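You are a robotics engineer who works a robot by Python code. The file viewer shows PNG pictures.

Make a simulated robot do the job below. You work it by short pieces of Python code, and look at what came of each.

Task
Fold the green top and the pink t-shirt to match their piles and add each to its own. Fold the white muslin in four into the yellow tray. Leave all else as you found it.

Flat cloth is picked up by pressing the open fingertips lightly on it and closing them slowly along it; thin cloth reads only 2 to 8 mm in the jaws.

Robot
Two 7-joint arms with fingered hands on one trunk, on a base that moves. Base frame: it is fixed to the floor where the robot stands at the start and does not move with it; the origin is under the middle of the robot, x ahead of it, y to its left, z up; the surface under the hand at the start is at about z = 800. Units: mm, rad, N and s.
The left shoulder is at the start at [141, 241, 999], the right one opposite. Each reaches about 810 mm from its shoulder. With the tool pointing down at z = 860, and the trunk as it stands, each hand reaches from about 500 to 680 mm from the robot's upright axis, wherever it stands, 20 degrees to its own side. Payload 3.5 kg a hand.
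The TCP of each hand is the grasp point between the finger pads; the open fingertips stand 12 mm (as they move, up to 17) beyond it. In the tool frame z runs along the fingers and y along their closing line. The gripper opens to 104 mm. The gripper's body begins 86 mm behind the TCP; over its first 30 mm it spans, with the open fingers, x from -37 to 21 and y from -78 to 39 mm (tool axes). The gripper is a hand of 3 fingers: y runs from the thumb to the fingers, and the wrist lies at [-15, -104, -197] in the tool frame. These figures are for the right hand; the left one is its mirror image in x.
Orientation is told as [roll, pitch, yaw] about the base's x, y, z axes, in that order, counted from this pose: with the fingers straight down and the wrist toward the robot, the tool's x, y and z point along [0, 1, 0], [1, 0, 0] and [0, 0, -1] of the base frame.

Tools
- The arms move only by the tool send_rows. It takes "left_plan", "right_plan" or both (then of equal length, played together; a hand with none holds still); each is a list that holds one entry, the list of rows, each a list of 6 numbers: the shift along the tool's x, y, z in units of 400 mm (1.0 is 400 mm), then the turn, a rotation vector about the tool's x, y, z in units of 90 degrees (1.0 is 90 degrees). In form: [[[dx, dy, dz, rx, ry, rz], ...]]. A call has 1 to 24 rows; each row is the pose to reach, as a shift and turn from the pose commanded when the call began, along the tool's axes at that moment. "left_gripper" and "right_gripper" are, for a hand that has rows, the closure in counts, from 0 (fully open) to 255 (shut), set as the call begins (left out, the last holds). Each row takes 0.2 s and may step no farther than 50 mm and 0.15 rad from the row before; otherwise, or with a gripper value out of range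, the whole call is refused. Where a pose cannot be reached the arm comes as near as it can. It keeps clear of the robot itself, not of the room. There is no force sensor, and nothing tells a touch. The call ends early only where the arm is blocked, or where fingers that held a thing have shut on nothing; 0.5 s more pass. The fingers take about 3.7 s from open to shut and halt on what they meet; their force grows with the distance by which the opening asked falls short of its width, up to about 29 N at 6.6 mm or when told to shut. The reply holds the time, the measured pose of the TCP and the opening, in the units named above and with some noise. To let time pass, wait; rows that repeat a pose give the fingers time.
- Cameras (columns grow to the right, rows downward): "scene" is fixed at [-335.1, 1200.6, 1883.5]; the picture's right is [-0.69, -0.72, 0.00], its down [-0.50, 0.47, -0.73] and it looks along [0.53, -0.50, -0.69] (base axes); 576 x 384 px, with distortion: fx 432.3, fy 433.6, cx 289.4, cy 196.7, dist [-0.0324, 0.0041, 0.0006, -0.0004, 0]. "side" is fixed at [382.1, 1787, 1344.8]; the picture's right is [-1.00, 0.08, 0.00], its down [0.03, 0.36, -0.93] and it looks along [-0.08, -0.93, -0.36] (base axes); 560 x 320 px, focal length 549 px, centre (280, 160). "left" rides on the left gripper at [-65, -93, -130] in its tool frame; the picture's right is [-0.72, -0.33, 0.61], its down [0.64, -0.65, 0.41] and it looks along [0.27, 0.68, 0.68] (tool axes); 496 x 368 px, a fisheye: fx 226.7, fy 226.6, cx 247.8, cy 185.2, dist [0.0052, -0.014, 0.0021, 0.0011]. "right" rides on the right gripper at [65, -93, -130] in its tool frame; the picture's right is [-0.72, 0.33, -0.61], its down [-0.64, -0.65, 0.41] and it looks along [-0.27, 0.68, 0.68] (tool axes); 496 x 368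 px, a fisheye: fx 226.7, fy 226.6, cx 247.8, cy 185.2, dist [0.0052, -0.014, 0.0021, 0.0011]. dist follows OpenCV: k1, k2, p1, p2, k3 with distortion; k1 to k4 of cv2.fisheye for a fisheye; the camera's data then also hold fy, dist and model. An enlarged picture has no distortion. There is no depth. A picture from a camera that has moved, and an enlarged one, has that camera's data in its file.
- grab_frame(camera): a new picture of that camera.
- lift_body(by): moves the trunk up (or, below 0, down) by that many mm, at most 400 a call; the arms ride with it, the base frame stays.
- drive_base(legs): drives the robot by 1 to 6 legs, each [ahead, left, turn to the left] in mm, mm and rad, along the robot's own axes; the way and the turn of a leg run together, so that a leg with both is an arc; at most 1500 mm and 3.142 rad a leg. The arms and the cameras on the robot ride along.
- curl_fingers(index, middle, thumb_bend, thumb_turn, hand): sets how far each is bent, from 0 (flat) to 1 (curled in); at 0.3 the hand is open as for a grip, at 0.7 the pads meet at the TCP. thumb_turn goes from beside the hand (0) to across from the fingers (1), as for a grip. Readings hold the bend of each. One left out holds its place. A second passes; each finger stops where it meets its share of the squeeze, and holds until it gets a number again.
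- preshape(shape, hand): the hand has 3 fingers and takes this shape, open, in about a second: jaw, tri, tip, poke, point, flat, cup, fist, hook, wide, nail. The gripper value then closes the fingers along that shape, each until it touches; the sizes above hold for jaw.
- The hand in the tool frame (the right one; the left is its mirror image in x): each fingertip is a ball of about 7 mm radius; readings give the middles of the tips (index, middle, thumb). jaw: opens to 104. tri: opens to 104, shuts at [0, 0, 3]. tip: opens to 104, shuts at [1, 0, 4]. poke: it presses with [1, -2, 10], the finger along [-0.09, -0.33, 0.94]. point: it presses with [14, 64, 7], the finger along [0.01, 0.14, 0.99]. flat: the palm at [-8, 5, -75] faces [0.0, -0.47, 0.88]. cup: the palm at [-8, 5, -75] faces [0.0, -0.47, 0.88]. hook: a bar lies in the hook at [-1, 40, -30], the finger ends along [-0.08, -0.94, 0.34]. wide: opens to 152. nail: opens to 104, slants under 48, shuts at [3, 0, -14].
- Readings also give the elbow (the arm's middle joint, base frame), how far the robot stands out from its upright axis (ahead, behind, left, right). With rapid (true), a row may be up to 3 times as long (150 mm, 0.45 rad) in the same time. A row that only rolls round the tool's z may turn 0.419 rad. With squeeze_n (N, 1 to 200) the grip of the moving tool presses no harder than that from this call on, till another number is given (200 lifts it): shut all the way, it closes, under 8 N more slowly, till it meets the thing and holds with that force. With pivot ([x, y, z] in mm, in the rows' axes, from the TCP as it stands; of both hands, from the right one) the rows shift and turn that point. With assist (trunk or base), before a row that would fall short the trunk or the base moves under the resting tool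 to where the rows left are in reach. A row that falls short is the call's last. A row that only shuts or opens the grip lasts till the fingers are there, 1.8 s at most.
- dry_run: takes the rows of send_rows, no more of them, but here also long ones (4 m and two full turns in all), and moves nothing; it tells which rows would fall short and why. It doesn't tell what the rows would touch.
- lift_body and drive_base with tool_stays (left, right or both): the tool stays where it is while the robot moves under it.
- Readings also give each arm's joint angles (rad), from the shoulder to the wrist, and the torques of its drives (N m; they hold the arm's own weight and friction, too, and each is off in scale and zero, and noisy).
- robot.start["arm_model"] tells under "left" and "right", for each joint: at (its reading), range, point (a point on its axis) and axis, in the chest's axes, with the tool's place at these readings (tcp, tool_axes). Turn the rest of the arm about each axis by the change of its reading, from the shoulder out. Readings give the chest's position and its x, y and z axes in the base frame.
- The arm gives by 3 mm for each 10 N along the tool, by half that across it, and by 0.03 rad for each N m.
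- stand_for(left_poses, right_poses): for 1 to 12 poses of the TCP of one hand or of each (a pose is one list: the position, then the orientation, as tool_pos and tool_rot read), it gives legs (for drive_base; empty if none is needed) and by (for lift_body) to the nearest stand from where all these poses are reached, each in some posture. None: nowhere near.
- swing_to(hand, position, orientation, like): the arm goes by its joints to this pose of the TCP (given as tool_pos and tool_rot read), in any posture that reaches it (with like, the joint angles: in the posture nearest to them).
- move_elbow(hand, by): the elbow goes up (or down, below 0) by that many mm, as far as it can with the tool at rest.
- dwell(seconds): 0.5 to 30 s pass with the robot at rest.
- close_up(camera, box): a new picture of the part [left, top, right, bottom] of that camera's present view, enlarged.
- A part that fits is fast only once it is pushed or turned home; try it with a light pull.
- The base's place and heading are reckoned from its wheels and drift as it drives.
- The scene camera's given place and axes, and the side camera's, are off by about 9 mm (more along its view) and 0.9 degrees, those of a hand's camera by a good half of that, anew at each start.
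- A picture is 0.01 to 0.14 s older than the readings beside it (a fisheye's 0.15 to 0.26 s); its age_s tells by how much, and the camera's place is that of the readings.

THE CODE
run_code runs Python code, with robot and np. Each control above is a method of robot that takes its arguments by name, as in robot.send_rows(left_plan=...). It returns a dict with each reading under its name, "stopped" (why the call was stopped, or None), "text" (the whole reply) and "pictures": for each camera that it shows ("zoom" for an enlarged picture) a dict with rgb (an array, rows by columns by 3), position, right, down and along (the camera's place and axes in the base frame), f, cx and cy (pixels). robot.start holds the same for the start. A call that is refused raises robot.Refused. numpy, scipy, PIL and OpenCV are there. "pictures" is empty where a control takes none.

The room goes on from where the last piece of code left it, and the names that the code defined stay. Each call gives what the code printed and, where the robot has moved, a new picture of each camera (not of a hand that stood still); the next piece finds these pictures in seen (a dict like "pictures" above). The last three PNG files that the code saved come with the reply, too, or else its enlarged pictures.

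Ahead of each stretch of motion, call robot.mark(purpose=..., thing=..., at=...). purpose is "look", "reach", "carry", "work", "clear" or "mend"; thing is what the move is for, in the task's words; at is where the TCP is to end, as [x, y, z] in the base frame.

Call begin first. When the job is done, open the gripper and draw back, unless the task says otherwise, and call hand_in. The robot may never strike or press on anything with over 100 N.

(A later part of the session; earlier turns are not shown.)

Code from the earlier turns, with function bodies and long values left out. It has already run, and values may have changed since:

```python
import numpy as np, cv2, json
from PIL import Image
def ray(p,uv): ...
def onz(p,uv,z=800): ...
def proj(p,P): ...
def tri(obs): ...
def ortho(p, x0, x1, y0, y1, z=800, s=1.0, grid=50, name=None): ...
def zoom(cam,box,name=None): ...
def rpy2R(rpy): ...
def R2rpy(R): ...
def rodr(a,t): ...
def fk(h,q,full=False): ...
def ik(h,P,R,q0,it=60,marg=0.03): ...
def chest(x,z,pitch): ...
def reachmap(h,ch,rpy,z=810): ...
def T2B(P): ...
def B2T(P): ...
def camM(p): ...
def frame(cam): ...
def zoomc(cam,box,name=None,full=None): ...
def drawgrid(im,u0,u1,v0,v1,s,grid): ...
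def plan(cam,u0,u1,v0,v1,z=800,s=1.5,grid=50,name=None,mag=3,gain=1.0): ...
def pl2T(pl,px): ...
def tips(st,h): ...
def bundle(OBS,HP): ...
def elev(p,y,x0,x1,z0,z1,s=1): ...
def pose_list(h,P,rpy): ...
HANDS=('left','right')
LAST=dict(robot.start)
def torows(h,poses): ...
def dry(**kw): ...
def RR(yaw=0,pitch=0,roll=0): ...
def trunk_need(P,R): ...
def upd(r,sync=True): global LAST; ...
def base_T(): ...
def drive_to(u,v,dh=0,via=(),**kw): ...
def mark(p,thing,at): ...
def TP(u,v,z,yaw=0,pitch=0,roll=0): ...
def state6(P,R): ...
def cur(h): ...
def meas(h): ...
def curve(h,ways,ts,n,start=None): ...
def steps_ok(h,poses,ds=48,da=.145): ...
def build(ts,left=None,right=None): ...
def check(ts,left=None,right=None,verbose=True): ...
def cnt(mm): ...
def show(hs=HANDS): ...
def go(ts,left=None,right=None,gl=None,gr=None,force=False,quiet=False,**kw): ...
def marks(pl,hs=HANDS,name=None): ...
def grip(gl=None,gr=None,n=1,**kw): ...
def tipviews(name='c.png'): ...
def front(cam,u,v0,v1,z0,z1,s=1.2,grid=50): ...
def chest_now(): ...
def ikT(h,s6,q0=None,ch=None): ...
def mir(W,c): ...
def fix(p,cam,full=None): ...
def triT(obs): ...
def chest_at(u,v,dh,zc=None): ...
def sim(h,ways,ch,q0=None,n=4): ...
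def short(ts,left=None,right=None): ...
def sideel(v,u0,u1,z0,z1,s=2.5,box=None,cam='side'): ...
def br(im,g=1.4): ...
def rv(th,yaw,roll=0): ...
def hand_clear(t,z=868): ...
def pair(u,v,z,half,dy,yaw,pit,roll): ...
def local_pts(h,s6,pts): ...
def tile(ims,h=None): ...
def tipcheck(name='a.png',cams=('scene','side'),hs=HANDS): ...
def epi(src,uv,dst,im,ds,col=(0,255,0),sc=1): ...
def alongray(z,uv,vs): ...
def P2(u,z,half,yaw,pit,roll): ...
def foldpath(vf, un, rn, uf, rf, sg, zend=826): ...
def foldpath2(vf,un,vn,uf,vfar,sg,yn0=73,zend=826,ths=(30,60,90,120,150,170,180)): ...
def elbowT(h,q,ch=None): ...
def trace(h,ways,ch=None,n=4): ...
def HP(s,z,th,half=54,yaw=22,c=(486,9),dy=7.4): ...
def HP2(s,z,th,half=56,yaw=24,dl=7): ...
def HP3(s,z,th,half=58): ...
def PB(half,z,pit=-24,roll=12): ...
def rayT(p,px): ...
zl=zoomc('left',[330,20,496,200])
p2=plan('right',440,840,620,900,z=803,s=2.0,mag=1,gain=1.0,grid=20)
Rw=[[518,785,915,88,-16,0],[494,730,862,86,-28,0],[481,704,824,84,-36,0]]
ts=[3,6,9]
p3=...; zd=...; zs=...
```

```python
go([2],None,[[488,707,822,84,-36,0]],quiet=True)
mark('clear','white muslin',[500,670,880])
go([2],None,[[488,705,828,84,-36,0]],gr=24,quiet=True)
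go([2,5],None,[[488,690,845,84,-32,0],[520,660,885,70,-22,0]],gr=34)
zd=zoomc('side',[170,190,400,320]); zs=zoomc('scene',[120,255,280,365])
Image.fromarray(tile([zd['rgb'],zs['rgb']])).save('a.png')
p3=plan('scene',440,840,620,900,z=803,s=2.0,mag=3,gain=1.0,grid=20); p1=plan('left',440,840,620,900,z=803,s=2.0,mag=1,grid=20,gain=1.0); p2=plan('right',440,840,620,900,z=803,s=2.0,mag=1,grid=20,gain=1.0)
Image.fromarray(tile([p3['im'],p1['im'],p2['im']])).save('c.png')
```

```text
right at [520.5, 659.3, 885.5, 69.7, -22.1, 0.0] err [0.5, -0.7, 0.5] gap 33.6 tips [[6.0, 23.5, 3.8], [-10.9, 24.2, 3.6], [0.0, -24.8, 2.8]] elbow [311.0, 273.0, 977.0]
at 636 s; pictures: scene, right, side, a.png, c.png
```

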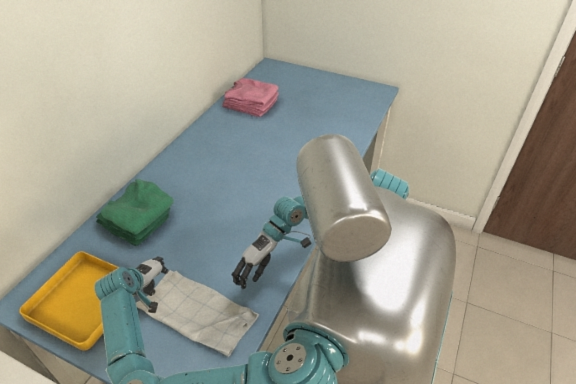

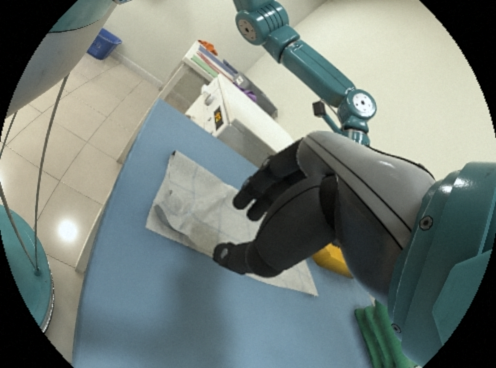

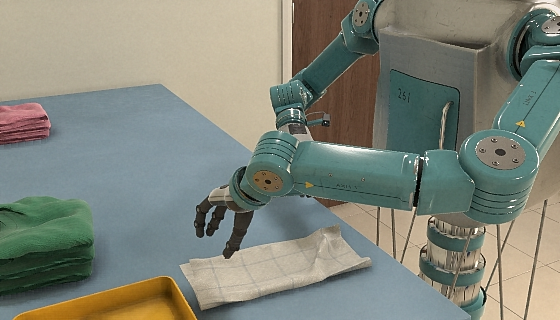

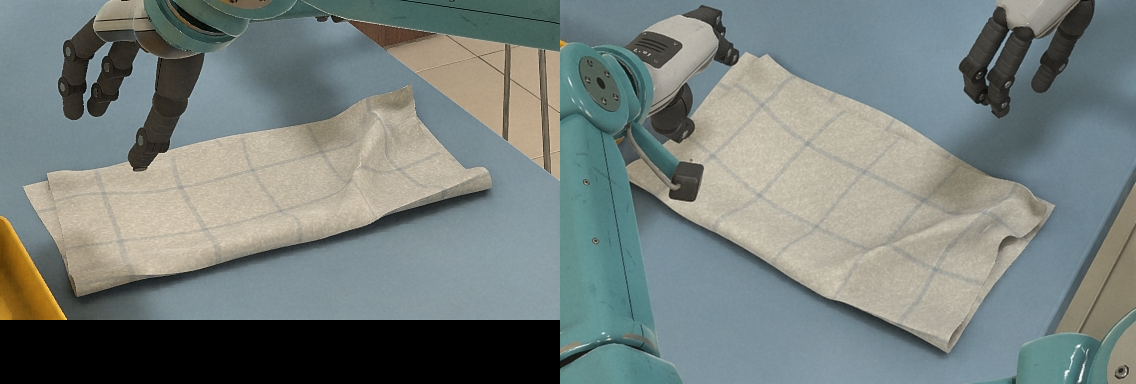

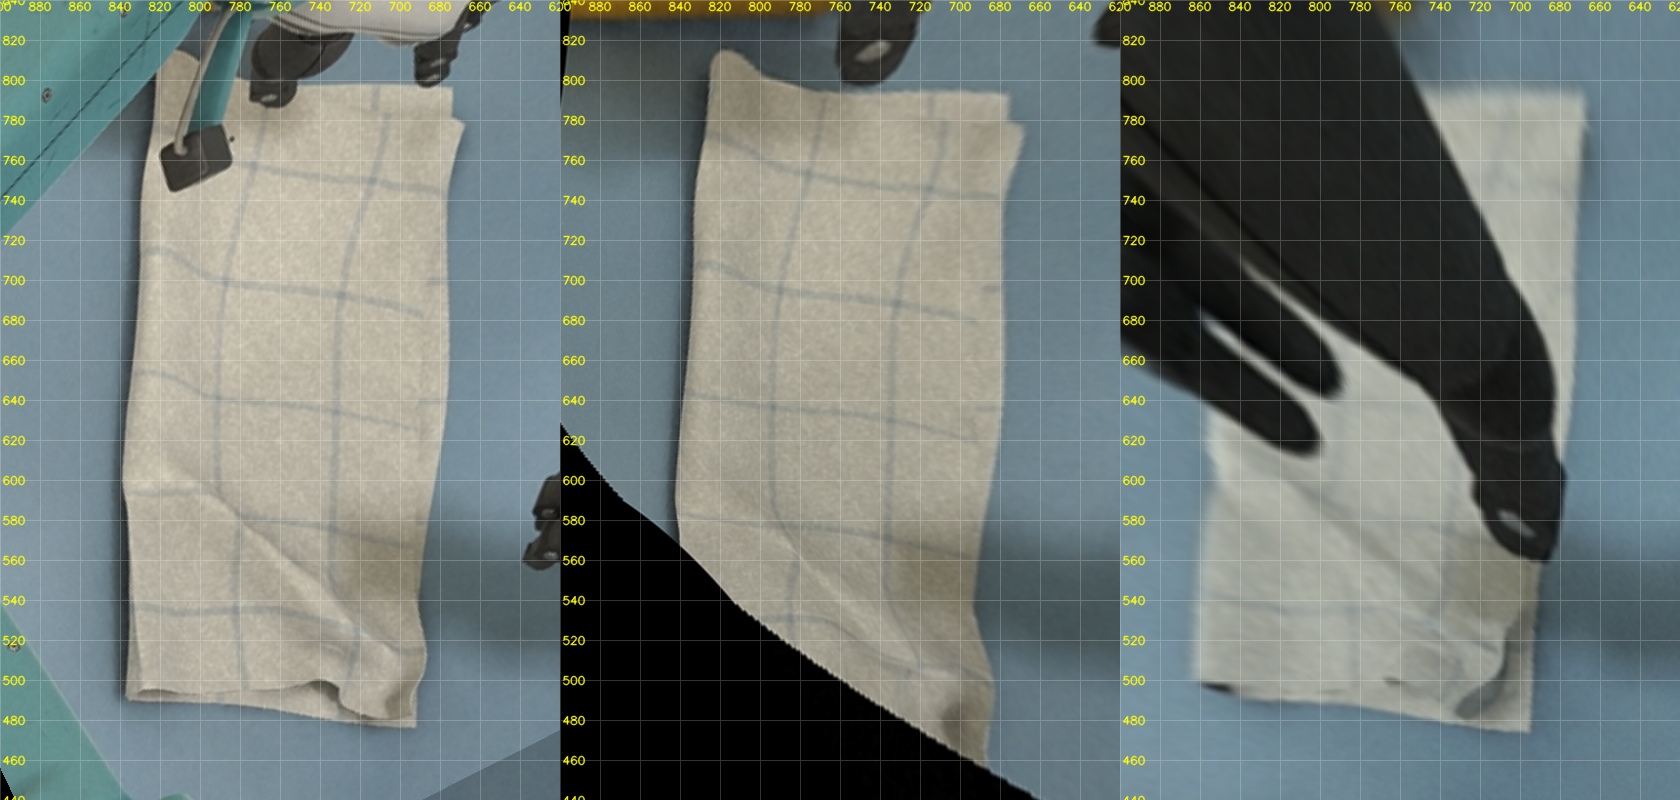

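```python
mark('work','white muslin',[740,680,813])
Lw=[[742,772,850,-80,-2,4],[740,768,812.6,-80,-0.5,3],[740,680,812.6,-80,-0.5,3]]
Rw=[[532,755,860,86,-4,0],[535,765,812.8,88,0,0],[535,662,812.8,88,0,0]]
ts=[4,7,13]
if check(ts,Lw,Rw):
    go(ts,Lw,Rw)
    Lw=[[740,680,840,-78,-2,3],[790,730,875,-45,-4,0],[815,760,872,-22,-2,0]]
    Rw=[[535,662,842,86,-2,0],[660,600,885,55,-8,0],[810,610,872,24,-2,0]]
    print(check([2,8,14],Lw,Rw))
    p3=plan('scene',440,840,540,820,z=803,s=2.0,mag=3,gain=1.0,grid=20); p1=plan('side',440,840,540,820,z=803,s=2.0,mag=3,grid=20,gain=1.0)
    Image.fromarray(tile([p3['im'],p1['im']])).save('c.png')
```

```text
rows 13 OK
left at [740.1, 679.2, 813.0, -80.0, -0.6, 3.0] err [0.1, -0.8, 0.4] gap 52.9 tips [[-5.8, 57.5, 3.2], [10.5, 58.7, 3.7], [0.8, -10.7, 2.4]] elbow [509.0, 954.0, 1057.0]
right at [534.5, 661.8, 813.3, 87.8, -0.1, 0.0] err [-0.5, -0.2, 0.5] gap 33.8 tips [[6.0, 23.5, 3.8], [-10.9, 24.2, 3.6], [0.0, -24.8, 2.8]] elbow [391.0, 325.0, 975.0]
rows 14 OK
True
at 639 s; pictures: scene, right, left, side, c.png
```

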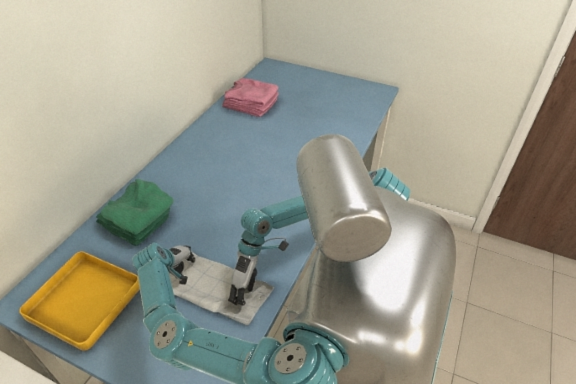

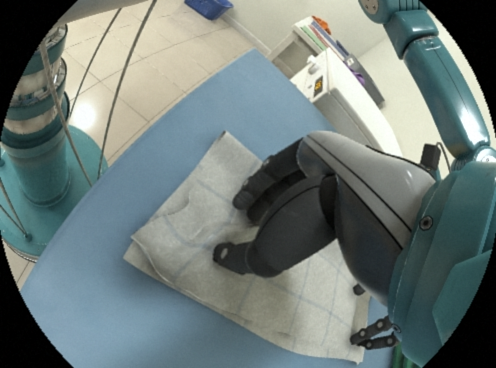

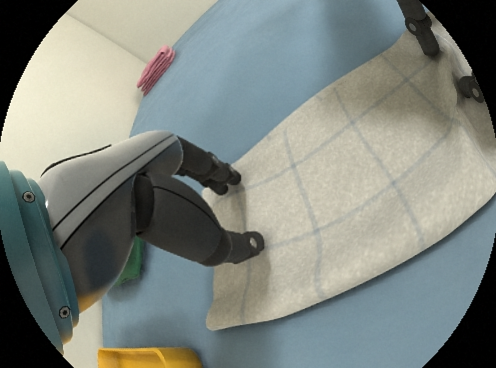

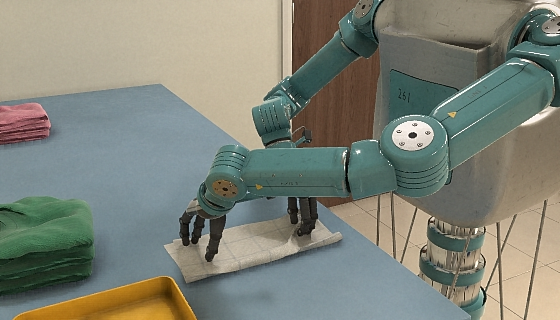

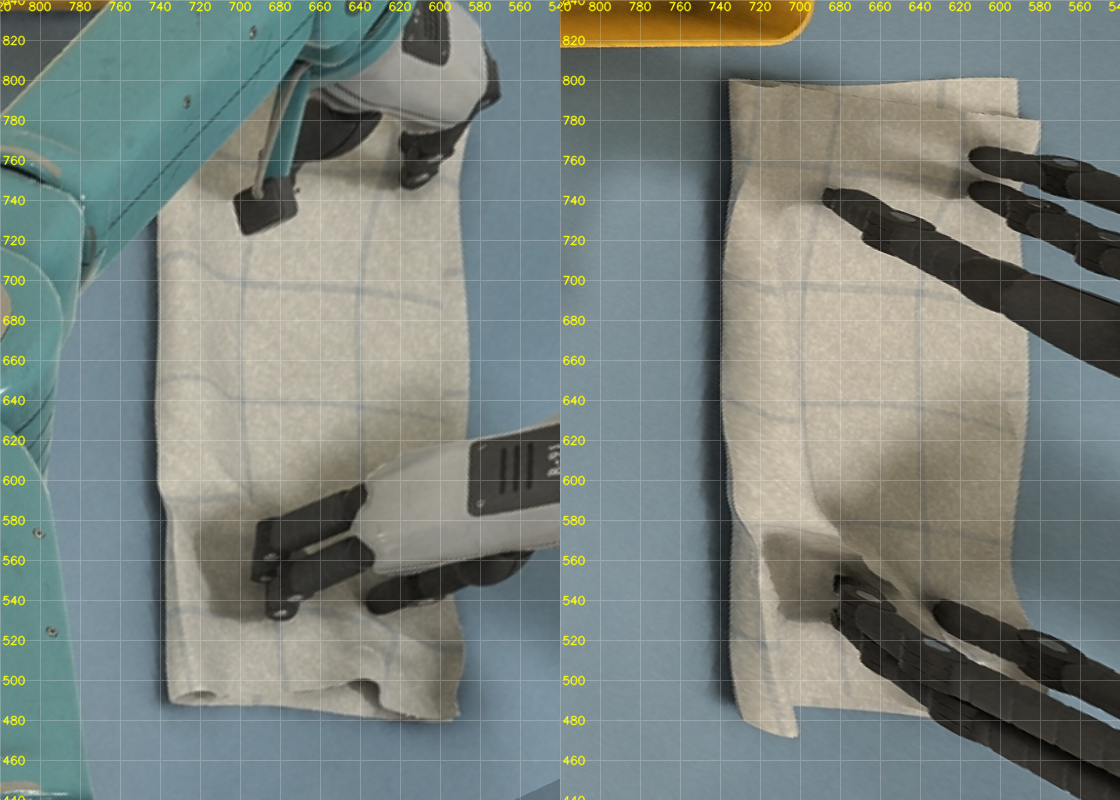

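```python
mark('reach','white muslin',[778,665,813])
go([2,4],[[740,680,840,-78,-2,3],[765,720,872,-66,-4,2]],[[535,662,842,86,-2,0],[590,645,878,76,-6,0]],quiet=True)
drive_to(115,665,0)
Lw=[[750,705,872,-42,-3,0],[772,724,852,-20,0,0]]
Rw=[[670,585,882,48,-6,0],[772,604,852,20,0,0]]
if check([4,9],Lw,Rw):
    go([4,9],Lw,Rw,gl=26,gr=28)
    p1=plan('left',700,840,570,770,z=803,s=3.6,mag=2,grid=10,gain=1.05); p2=plan('right',700,840,570,770,z=803,s=3.6,mag=2,grid=10,gain=1.05)
    Image.fromarray(tile([p1['im'],p2['im']])).save('a.png')
    p3=plan('side',440,840,540,820,z=803,s=2.0,mag=3,grid=20,gain=1.0,name='b.png')
```

```text
base [1.186e+02 6.657e+02 5.000e-01] stopped None
rows 10 OK
left at [771.6, 723.6, 852.6, -20.2, -0.2, -0.1] err [-0.4, -0.4, 0.6] gap 26.5 tips [[-6.1, 20.0, 4.1], [11.6, 20.7, 4.2], [-0.2, -21.2, 2.8]] elbow [466.0, 955.0, 1079.0]
right at [772.2, 602.7, 852.0, 20.1, 0.0, 0.2] err [0.2, -1.3, 0.0] gap 28.8 tips [[5.6, 20.5, 4.5], [-10.9, 20.8, 4.0], [0.0, -22.3, 2.2]] elbow [444.0, 404.0, 1022.0]
at 645 s; pictures: scene, right, left, side, a.png, b.png
```

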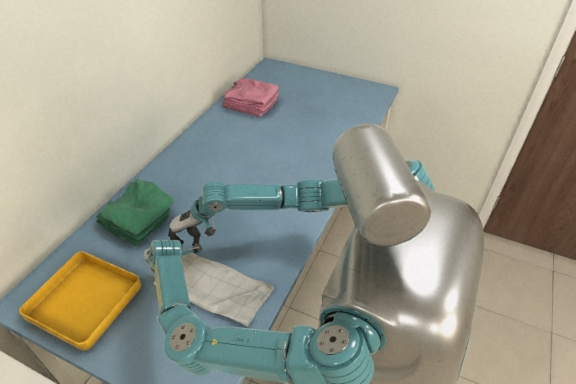

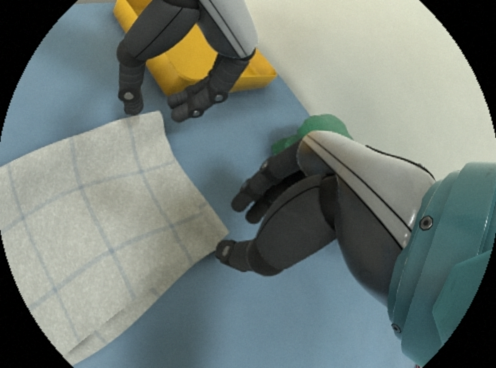

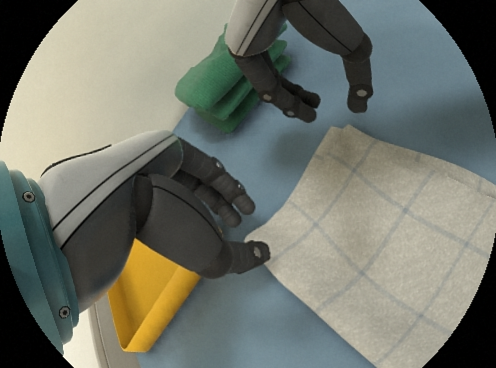

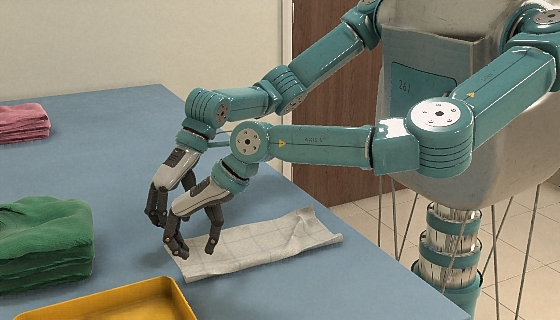

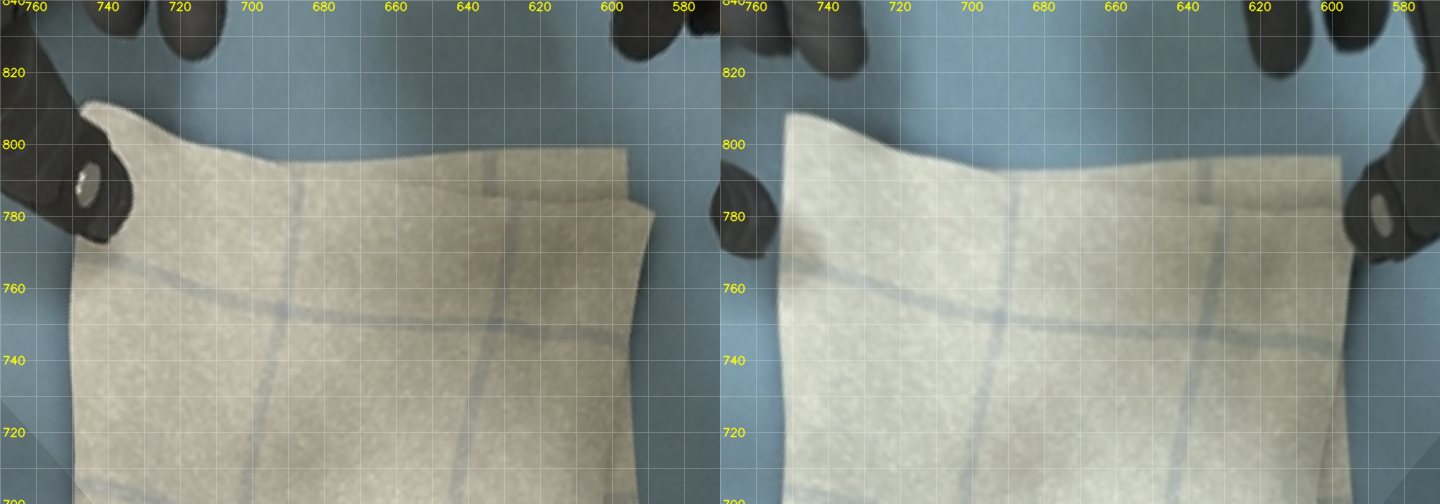

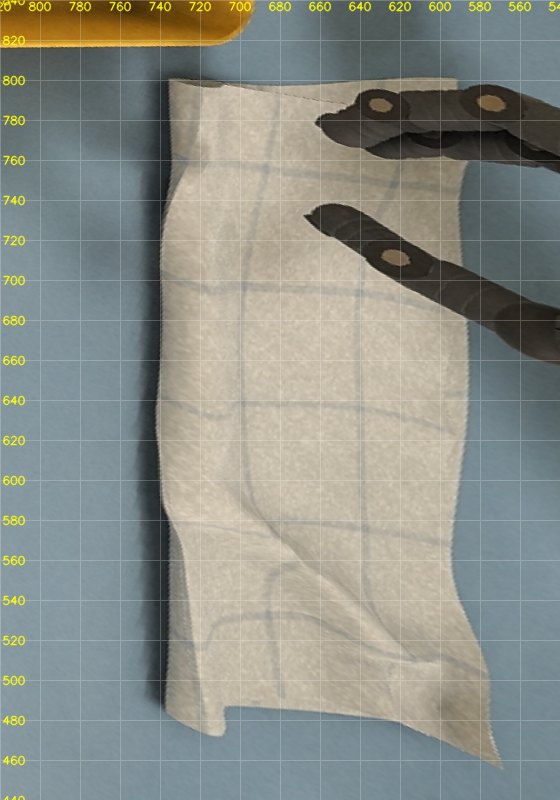

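```python
Lw=[[793,726,828,-20,2,0],[794,726,811.2,-20,2.6,0]]
Rw=[[786,615,828,20,2,0],[787,615,811.2,20,2.0,0]]
if check([2,4],Lw,Rw):
    go([2,4],Lw,Rw,gl=22,gr=32)
    go([7],[[792,726.5,811.4,-20,3.5,0]],[[784,614,811.4,20,3,0]],gl=0,gr=0)
    tipviews()
```

```text
rows 4 OK
left at [793.8, 725.2, 812.7, -20.2, 2.5, 0.1] err [-0.2, -0.8, 1.5] gap 20.9 tips [[-6.5, 17.4, 4.5], [10.8, 18.2, 4.3], [-0.4, -18.7, 3.6]] elbow [469.0, 903.0, 1074.0]
right at [788.0, 614.1, 812.9, 20.0, 1.6, 0.1] err [1.0, -0.9, 1.7] gap 32.2 tips [[5.6, 21.8, 3.6], [-10.1, 22.9, 4.1], [-1.3, -24.4, 3.4]] elbow [451.0, 441.0, 1035.0]
left at [791.7, 725.2, 812.1, -20.2, 3.1, 0.1] err [-0.3, -1.3, 0.7] gap 0.0 tips [[-6.6, 0.4, 3.5], [13.5, 1.5, 2.3], [3.1, 0.3, 1.7]] elbow [469.0, 903.0, 1074.0]
right at [784.5, 613.5, 813.7, 20.1, 2.7, 0.2] err [0.5, -0.5, 2.3] gap 0.0 tips [[6.6, 2.1, 4.4], [-10.6, 2.0, 5.4], [1.2, -6.7, 3.8]] elbow [452.0, 440.0, 1035.0]
at 648 s; pictures: scene, right, left, side, c.png
```

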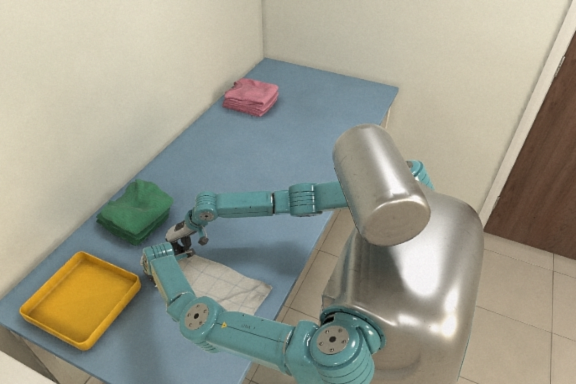

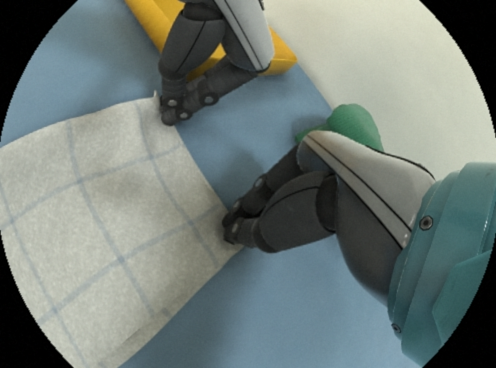

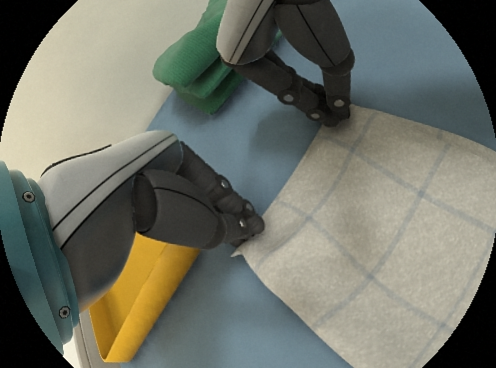

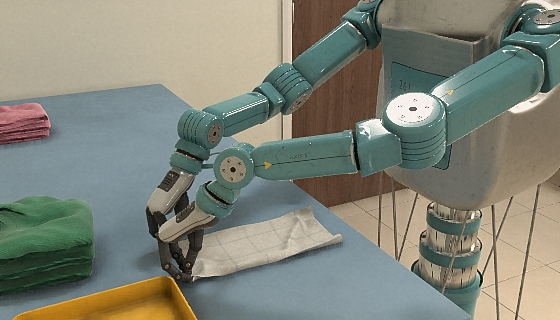

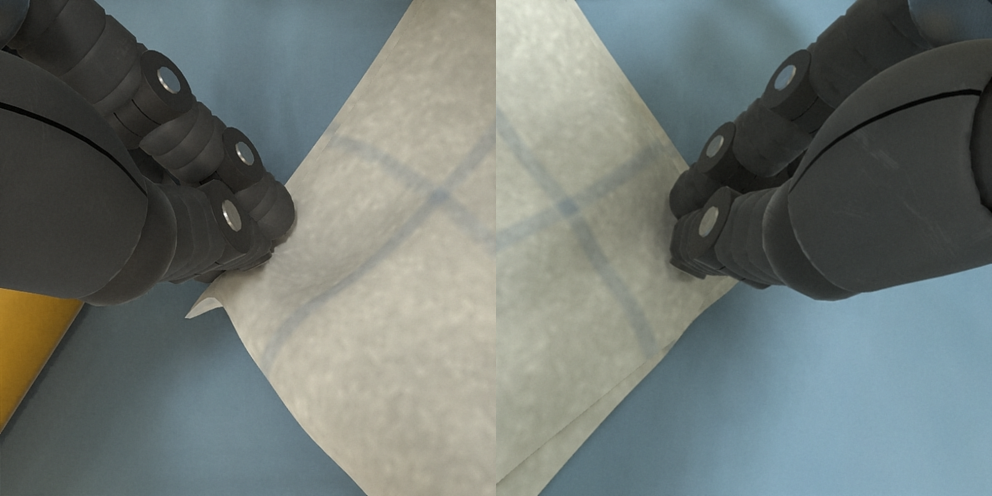

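```python
show()
```

```text
left at [791.7, 725.2, 812.1, -20.2, 3.1, 0.1] err [-0.3, -1.3, 0.7] gap 0.0 tips [[-6.6, 0.4, 3.5], [13.5, 1.5, 2.3], [3.1, 0.3, 1.7]] elbow [469.0, 903.0, 1074.0]
right at [784.5, 613.5, 813.7, 20.1, 2.7, 0.2] err [0.5, -0.5, 2.3] gap 0.0 tips [[6.6, 2.1, 4.4], [-10.6, 2.0, 5.4], [1.2, -6.7, 3.8]] elbow [452.0, 440.0, 1035.0]
at 648 s; pictures: none, as the robot has not moved
```

```python
tipviews('c.png')
a=frame('scene')['rgb']; Image.fromarray(a).resize((1152,768)).save('a.png')
Image.fromarray(np.hstack([frame('left')['rgb'],frame('right')['rgb']])).save('b.png')
print(cur('left'),cur('right'))
```

```text
[ 7.92000000e+02  7.26500000e+02  8.11400000e+02 -2.00000000e+01
  3.50000000e+00 -1.59027734e-15] [ 7.84000000e+02  6.14000000e+02  8.11400000e+02  2.00000000e+01
  3.00000000e+00 -3.18055468e-15]
at 651 s; pictures: c.png, a.png, b.png
```

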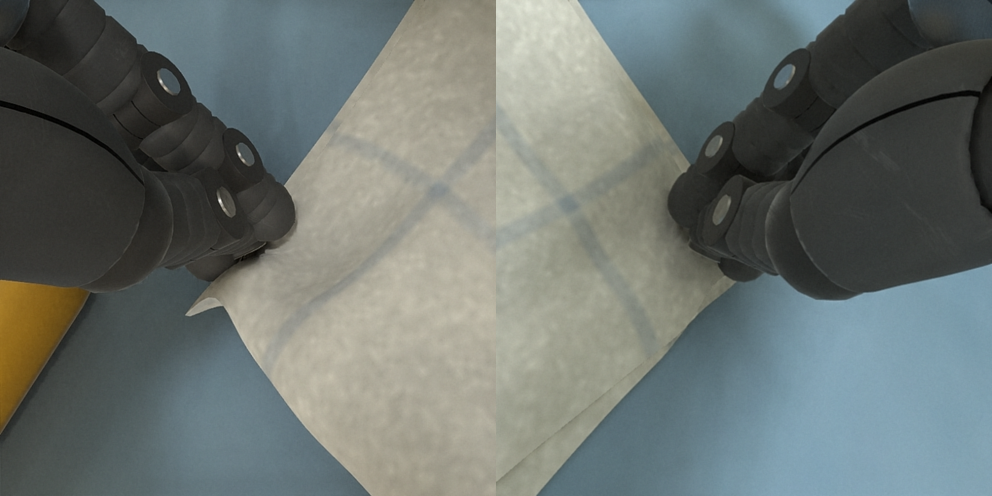

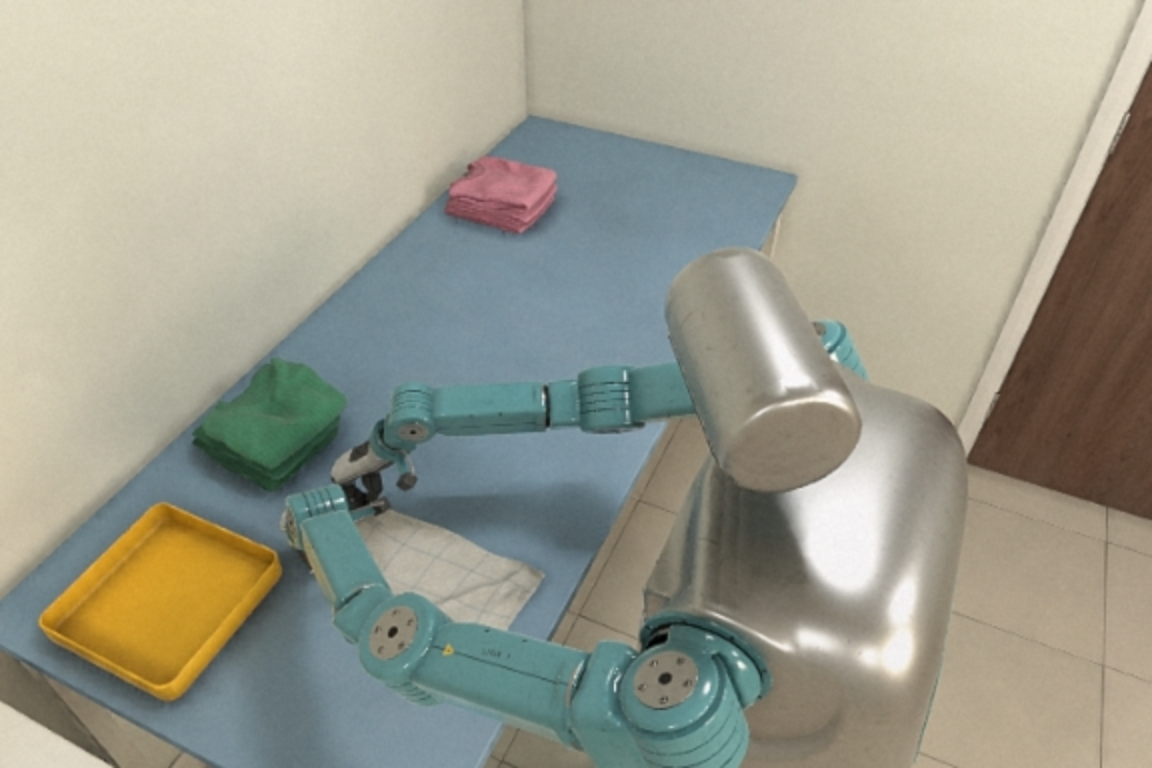

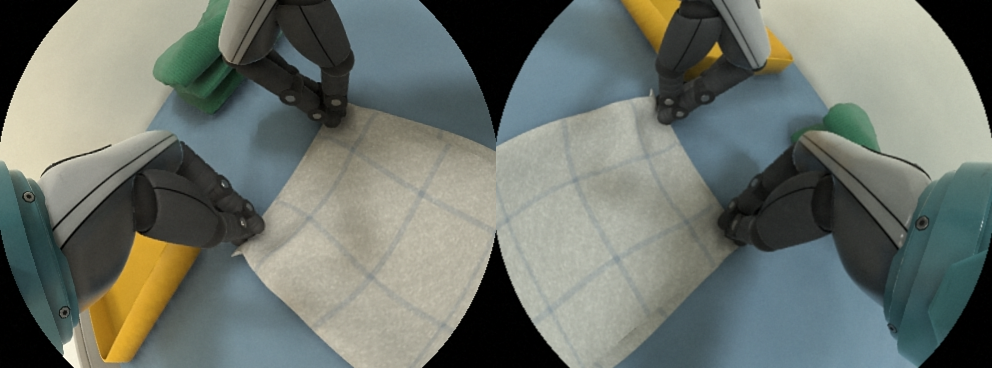

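```python
mark('work','white muslin',[495,668,821])
L=[[788,726,828,-20,2,0],[778,726,843,-20,0,0]]
R=[[780,614,828,20,2,0],[772,614,843,20,0,0]]
go([0.6,1.2],L,R)
tipviews('c.png')
Image.fromarray(np.hstack([frame('left')['rgb'],frame('right')['rgb']])).save('b.png')
Image.fromarray(sideel(668,440,860,780,920)).save('a.png')
```

```text
left at [777.4, 725.8, 842.4, -20.2, 0.1, 0.2] err [-0.6, -0.2, -0.6] gap 0.0 tips [[-6.6, 0.4, 3.5], [10.5, 0.7, 2.5], [1.5, 3.1, 0.8]] elbow [466.0, 948.0, 1075.0]
right at [772.1, 612.8, 842.9, 20.0, 0.1, -0.0] err [0.1, -1.2, -0.1] gap 0.0 tips [[7.0, 4.9, 4.8], [-10.3, -0.2, 2.8], [0.3, -3.2, 3.3]] elbow [443.0, 413.0, 1021.0]
at 653 s; pictures: scene, right, left, side, c.png, b.png, a.png
```

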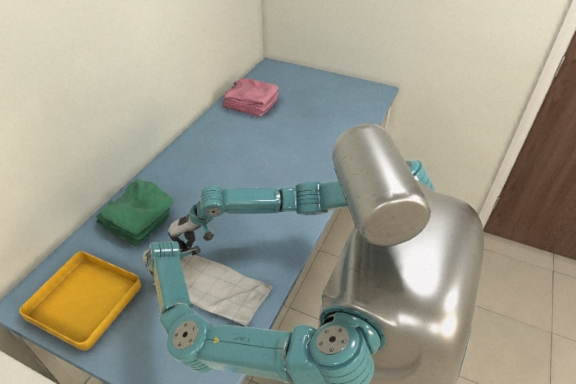

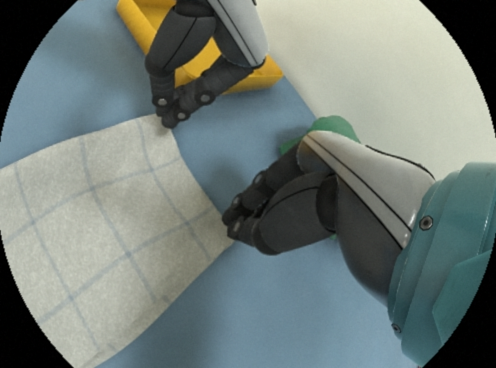

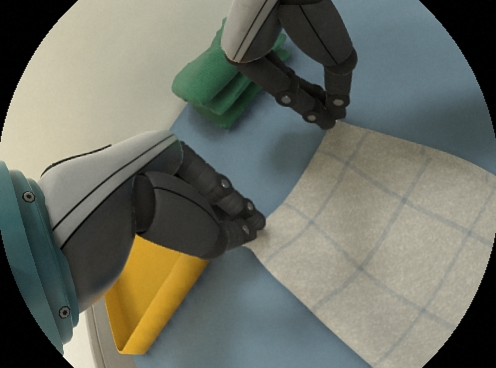

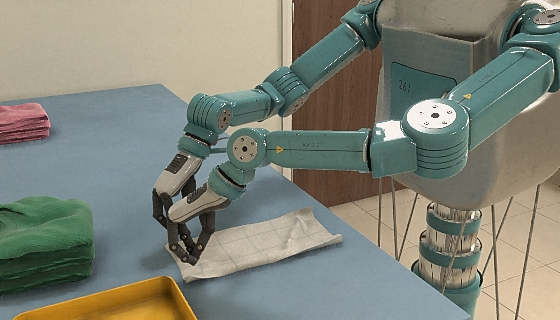

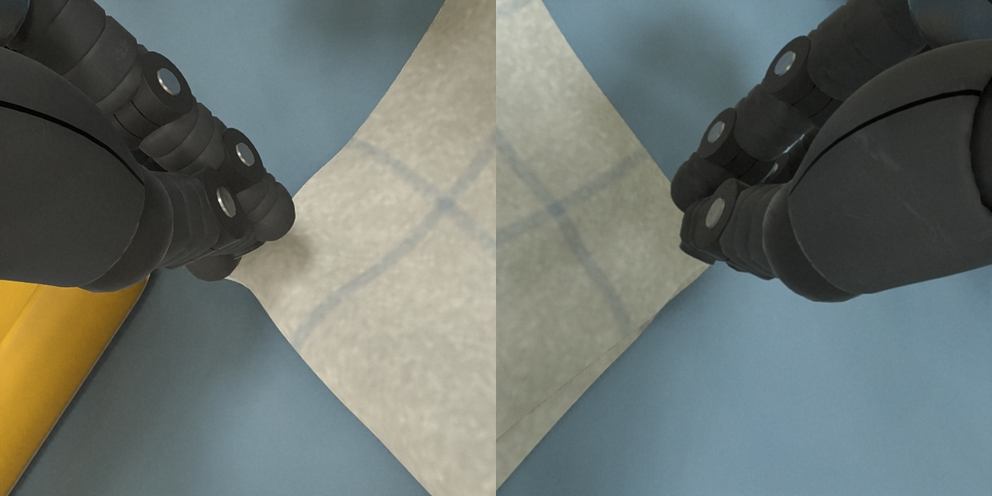

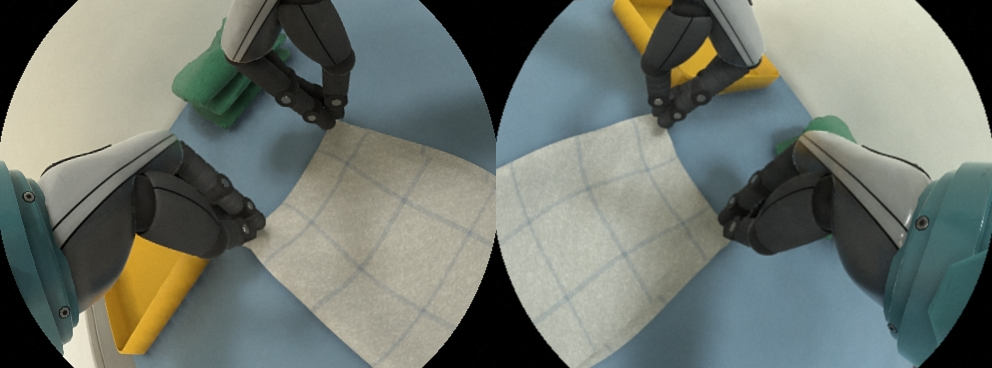

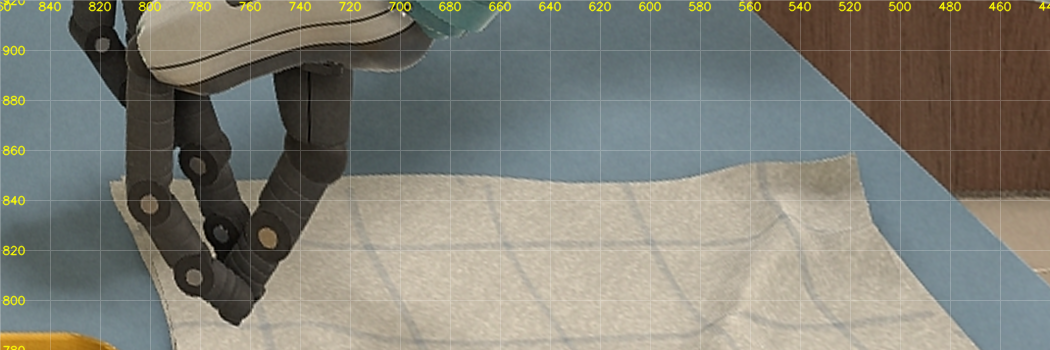

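```python
a=plan('left',680,840,560,780,z=803,s=3,grid=20)['im']; b=plan('right',680,840,560,780,z=803,s=3,grid=20)['im']
Image.fromarray(tile([a,b])).save('a.png')
Image.fromarray(plan('side',440,840,540,790,z=803,s=2.5,grid=20,mag=5)['im']).save('b.png')
zoom('side',[150,190,260,290],'c.png')
```

```text
at 653 s; pictures: a.png, b.png, c.png
```

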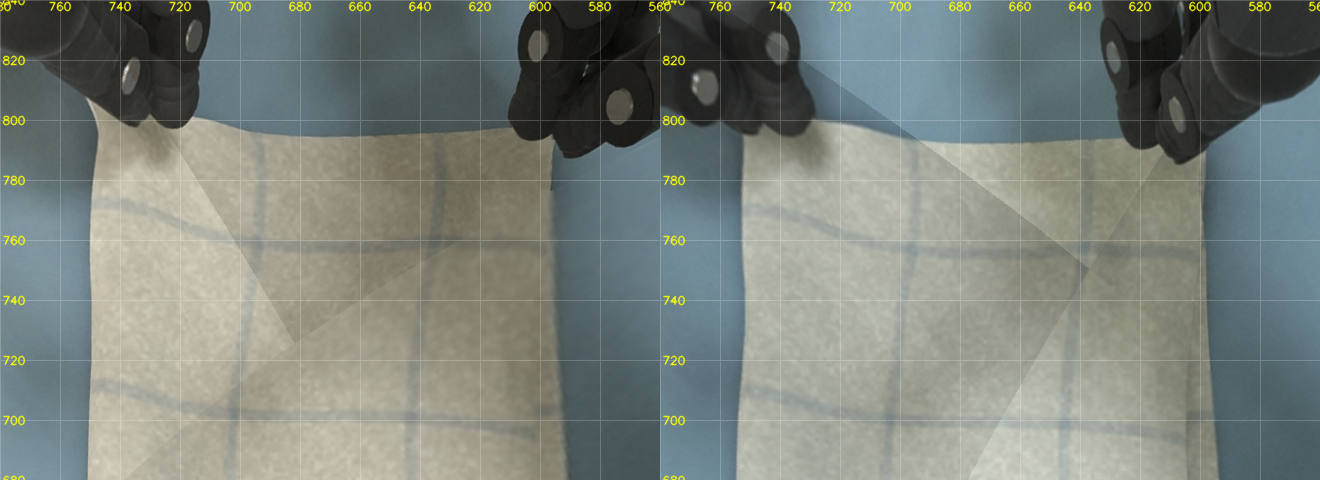

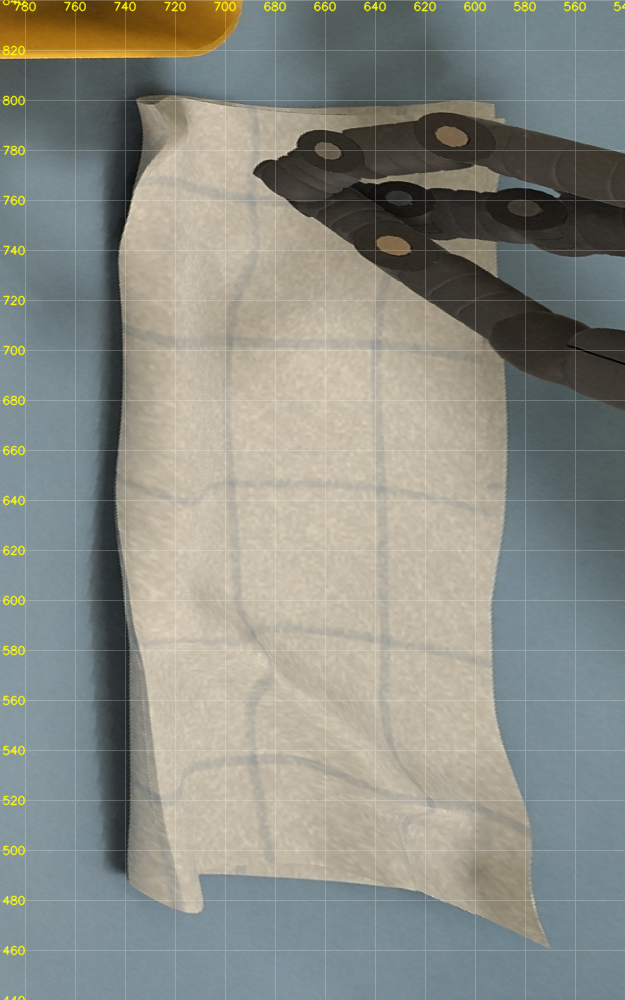

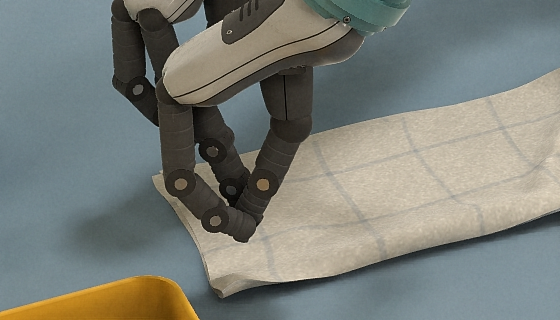

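```python
a=plan('left',450,820,560,780,z=804,s=2.4,grid=20)['im']; b=plan('right',450,820,560,780,z=804,s=2.4,grid=20)['im']
Image.fromarray(tile([a,b])).save('a.png')
Image.fromarray(plan('scene',450,820,560,780,z=804,s=2.4,grid=20,mag=6)['im']).save('b.png')
```

```text
at 653 s; pictures: a.png, b.png
```

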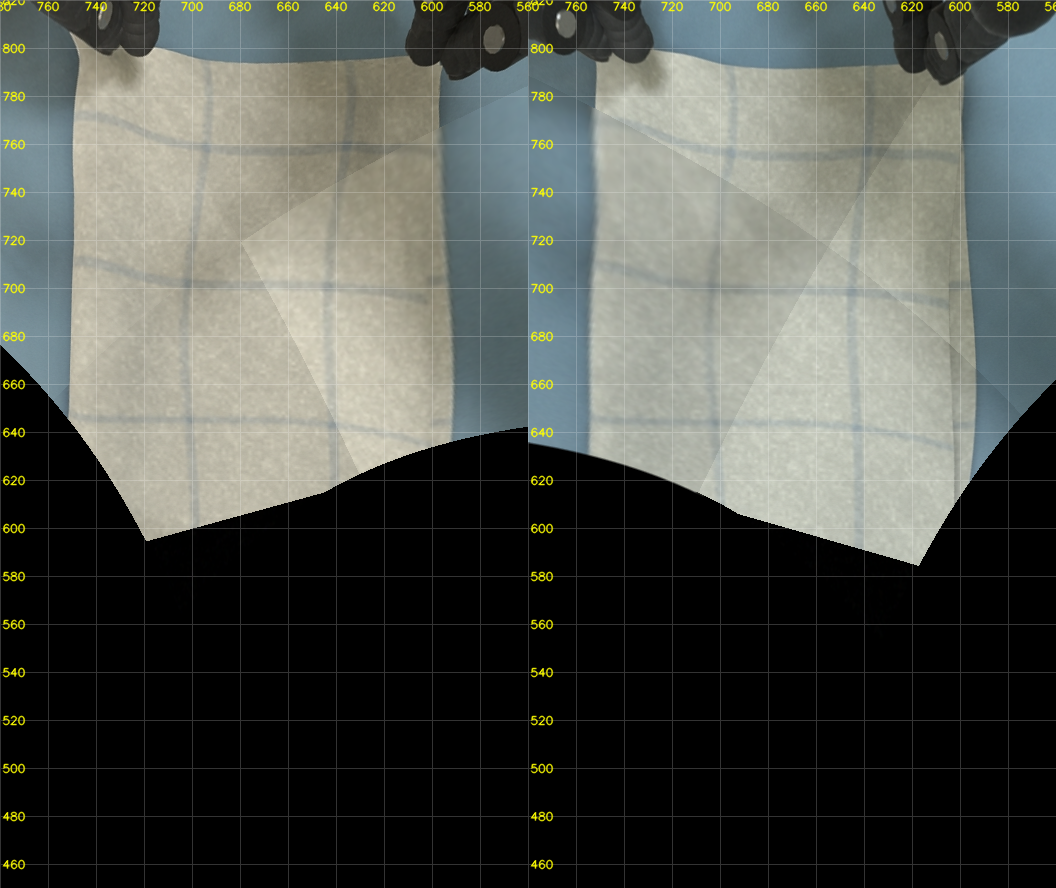

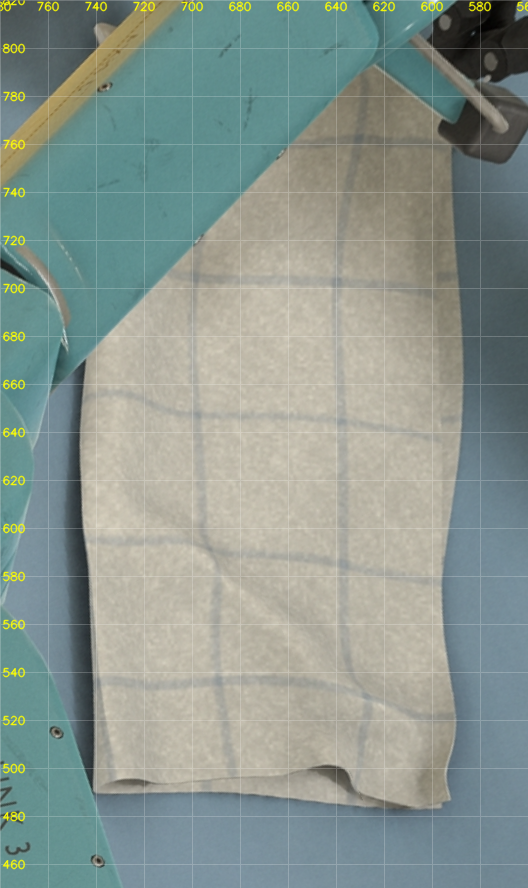

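```python
for h,w,cx in(('left',[644,724,814,-15,-2,5],-65),('right',[639.5,616,814,15,-2,-5],65)):
    print(h,local_pts(h,w,[[cx,-93,-130],[-np.sign(cx)*15,-104,-197]]).tolist())
for h,cx in(('left',-65),('right',65)): print(h,local_pts(h,cur(h),[[cx,-93,-130]]).tolist())
L=[[720,725,850,-18,-1,2],[660,724,843,-15,-2,5],[644,724,828,-15,-2,5]]
R=[[715,615,850,18,-1,-2],[655,616,843,15,-2,-5],[639.5,616,828,15,-2,-5]]
print(check([3,6,8],L,R))
# look ahead at reach for the tray
for zc in (1187,1117):
  for ub in (262,):
    ch=chest_at(ub,875,0,zc)
    W=[pair(880,875,1010,54,0,18,-15,3),pair(1030,875,1000,54,0,18,-25,3),pair(1035,875,945,54,0,18,-25,3),pair(990,875,915,54,0,18,-25,3),pair(930,875,865,54,0,18,-18,3),pair(890,875,828,54,0,18,-10,3)]
    print(zc,ub,sim('left',[w[0] for w in W],ch)); print(sim('right',[w[1] for w in W],ch))
```

```text
left [[530.4, 675.7, 934.5], [536.4, 750.5, 1007.8]]
right [[525.9, 664.3, 934.5], [531.9, 589.5, 1007.8]]
left [[668.4, 696.7, 973.0]]
right [[662.4, 643.3, 973.0]]
rows 8 OK
True
1187 262 ['ok(j4 1.70 m6 0.78)', 'ok(j4 0.92 m2 0.59)', 'ok(j4 0.79 m2 0.53)', 'ok(j4 1.12 m2 0.67)', 'ok(j4 1.33 m2 0.74)', 'ok(j4 1.38 m2 0.75)']
['ok(j4 1.70 m6 0.57)', 'ok(j4 0.92 m2 0.47)', 'ok(j4 0.79 m2 0.43)', 'ok(j4 1.12 m2 0.53)', 'ok(j4 1.33 m2 0.59)', 'ok(j4 1.38 m2 0.60)']
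1117 262 ['ok(j4 1.81 m6 0.60)', 'ok(j4 1.16 m2 0.67)', 'ok(j4 1.12 m2 0.66)', 'ok(j4 1.39 m2 0.77)', 'ok(j4 1.59 m2 0.83)', 'ok(j4 1.64 m2 0.83)']
['ok(j4 1.81 m6 0.35)', 'ok(j4 1.16 m2 0.51)', 'ok(j4 1.12 m2 0.51)', 'ok(j4 1.39 m2 0.59)', 'ok(j4 1.59 m2 0.64)', 'ok(j4 1.64 m2 0.65)']
at 653 s; pictures: scene, side
```

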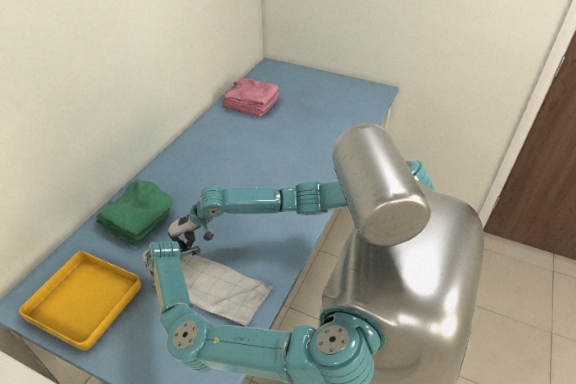

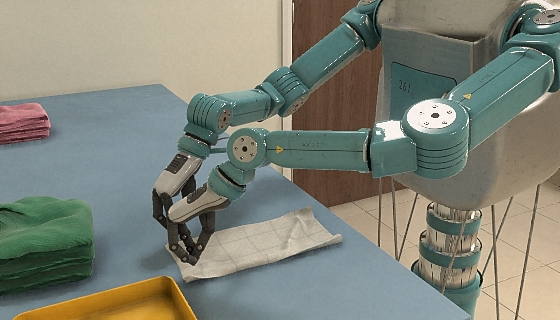

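```python
L=[[720,726,850,-19,-1,-1],[660,728,843,-17,-2,-2],[644,728,830,-16,-2,-2]]
R=[[715,615,850,19,-1,1],[655,615.5,843,17,-2,2],[639.5,615.5,830,16,-2,2]]
for h,w,cx in(('left',L[-1],-65),('right',R[-1],65)): print(h,local_pts(h,w,[[cx,-93,-130]]).tolist())
mark('reach','white muslin',[642,672,814])
go([3,6,8],L,R,gl=44,gr=44)
for h in HANDS: print(h,np.round(B2T(tips(LAST,h)),1).tolist())
a=plan('left',560,740,560,780,z=804,s=3,grid=20)['im']; b=plan('right',560,740,560,780,z=804,s=3,grid=20)['im']
Image.fromarray(tile([a,b])).save('a.png')
```

```text
left [[533.6, 696.8, 958.9]]
right [[529.1, 646.7, 958.9]]
left at [643.6, 727.6, 830.3, -16.3, -2.0, -2.2] err [-0.4, -0.4, 0.3] gap 42.6 tips [[-6.3, 28.9, 5.7], [11.1, 28.8, 3.7], [1.2, -29.4, 3.0]] elbow [421.0, 1031.0, 1039.0]
right at [639.7, 614.2, 830.1, 16.1, -2.2, 2.0] err [0.2, -1.3, 0.1] gap 43.5 tips [[6.3, 29.3, 4.4], [-11.0, 29.0, 4.3], [0.3, -29.8, 2.4]] elbow [369.0, 351.0, 952.0]
left [[669.7, 713.2, 825.9], [674.5, 730.0, 827.2], [615.8, 736.8, 826.2]]
right [[666.2, 628.6, 827.0], [670.8, 611.9, 826.5], [611.1, 606.3, 826.6]]
at 655 s; pictures: scene, right, left, side, a.png
```

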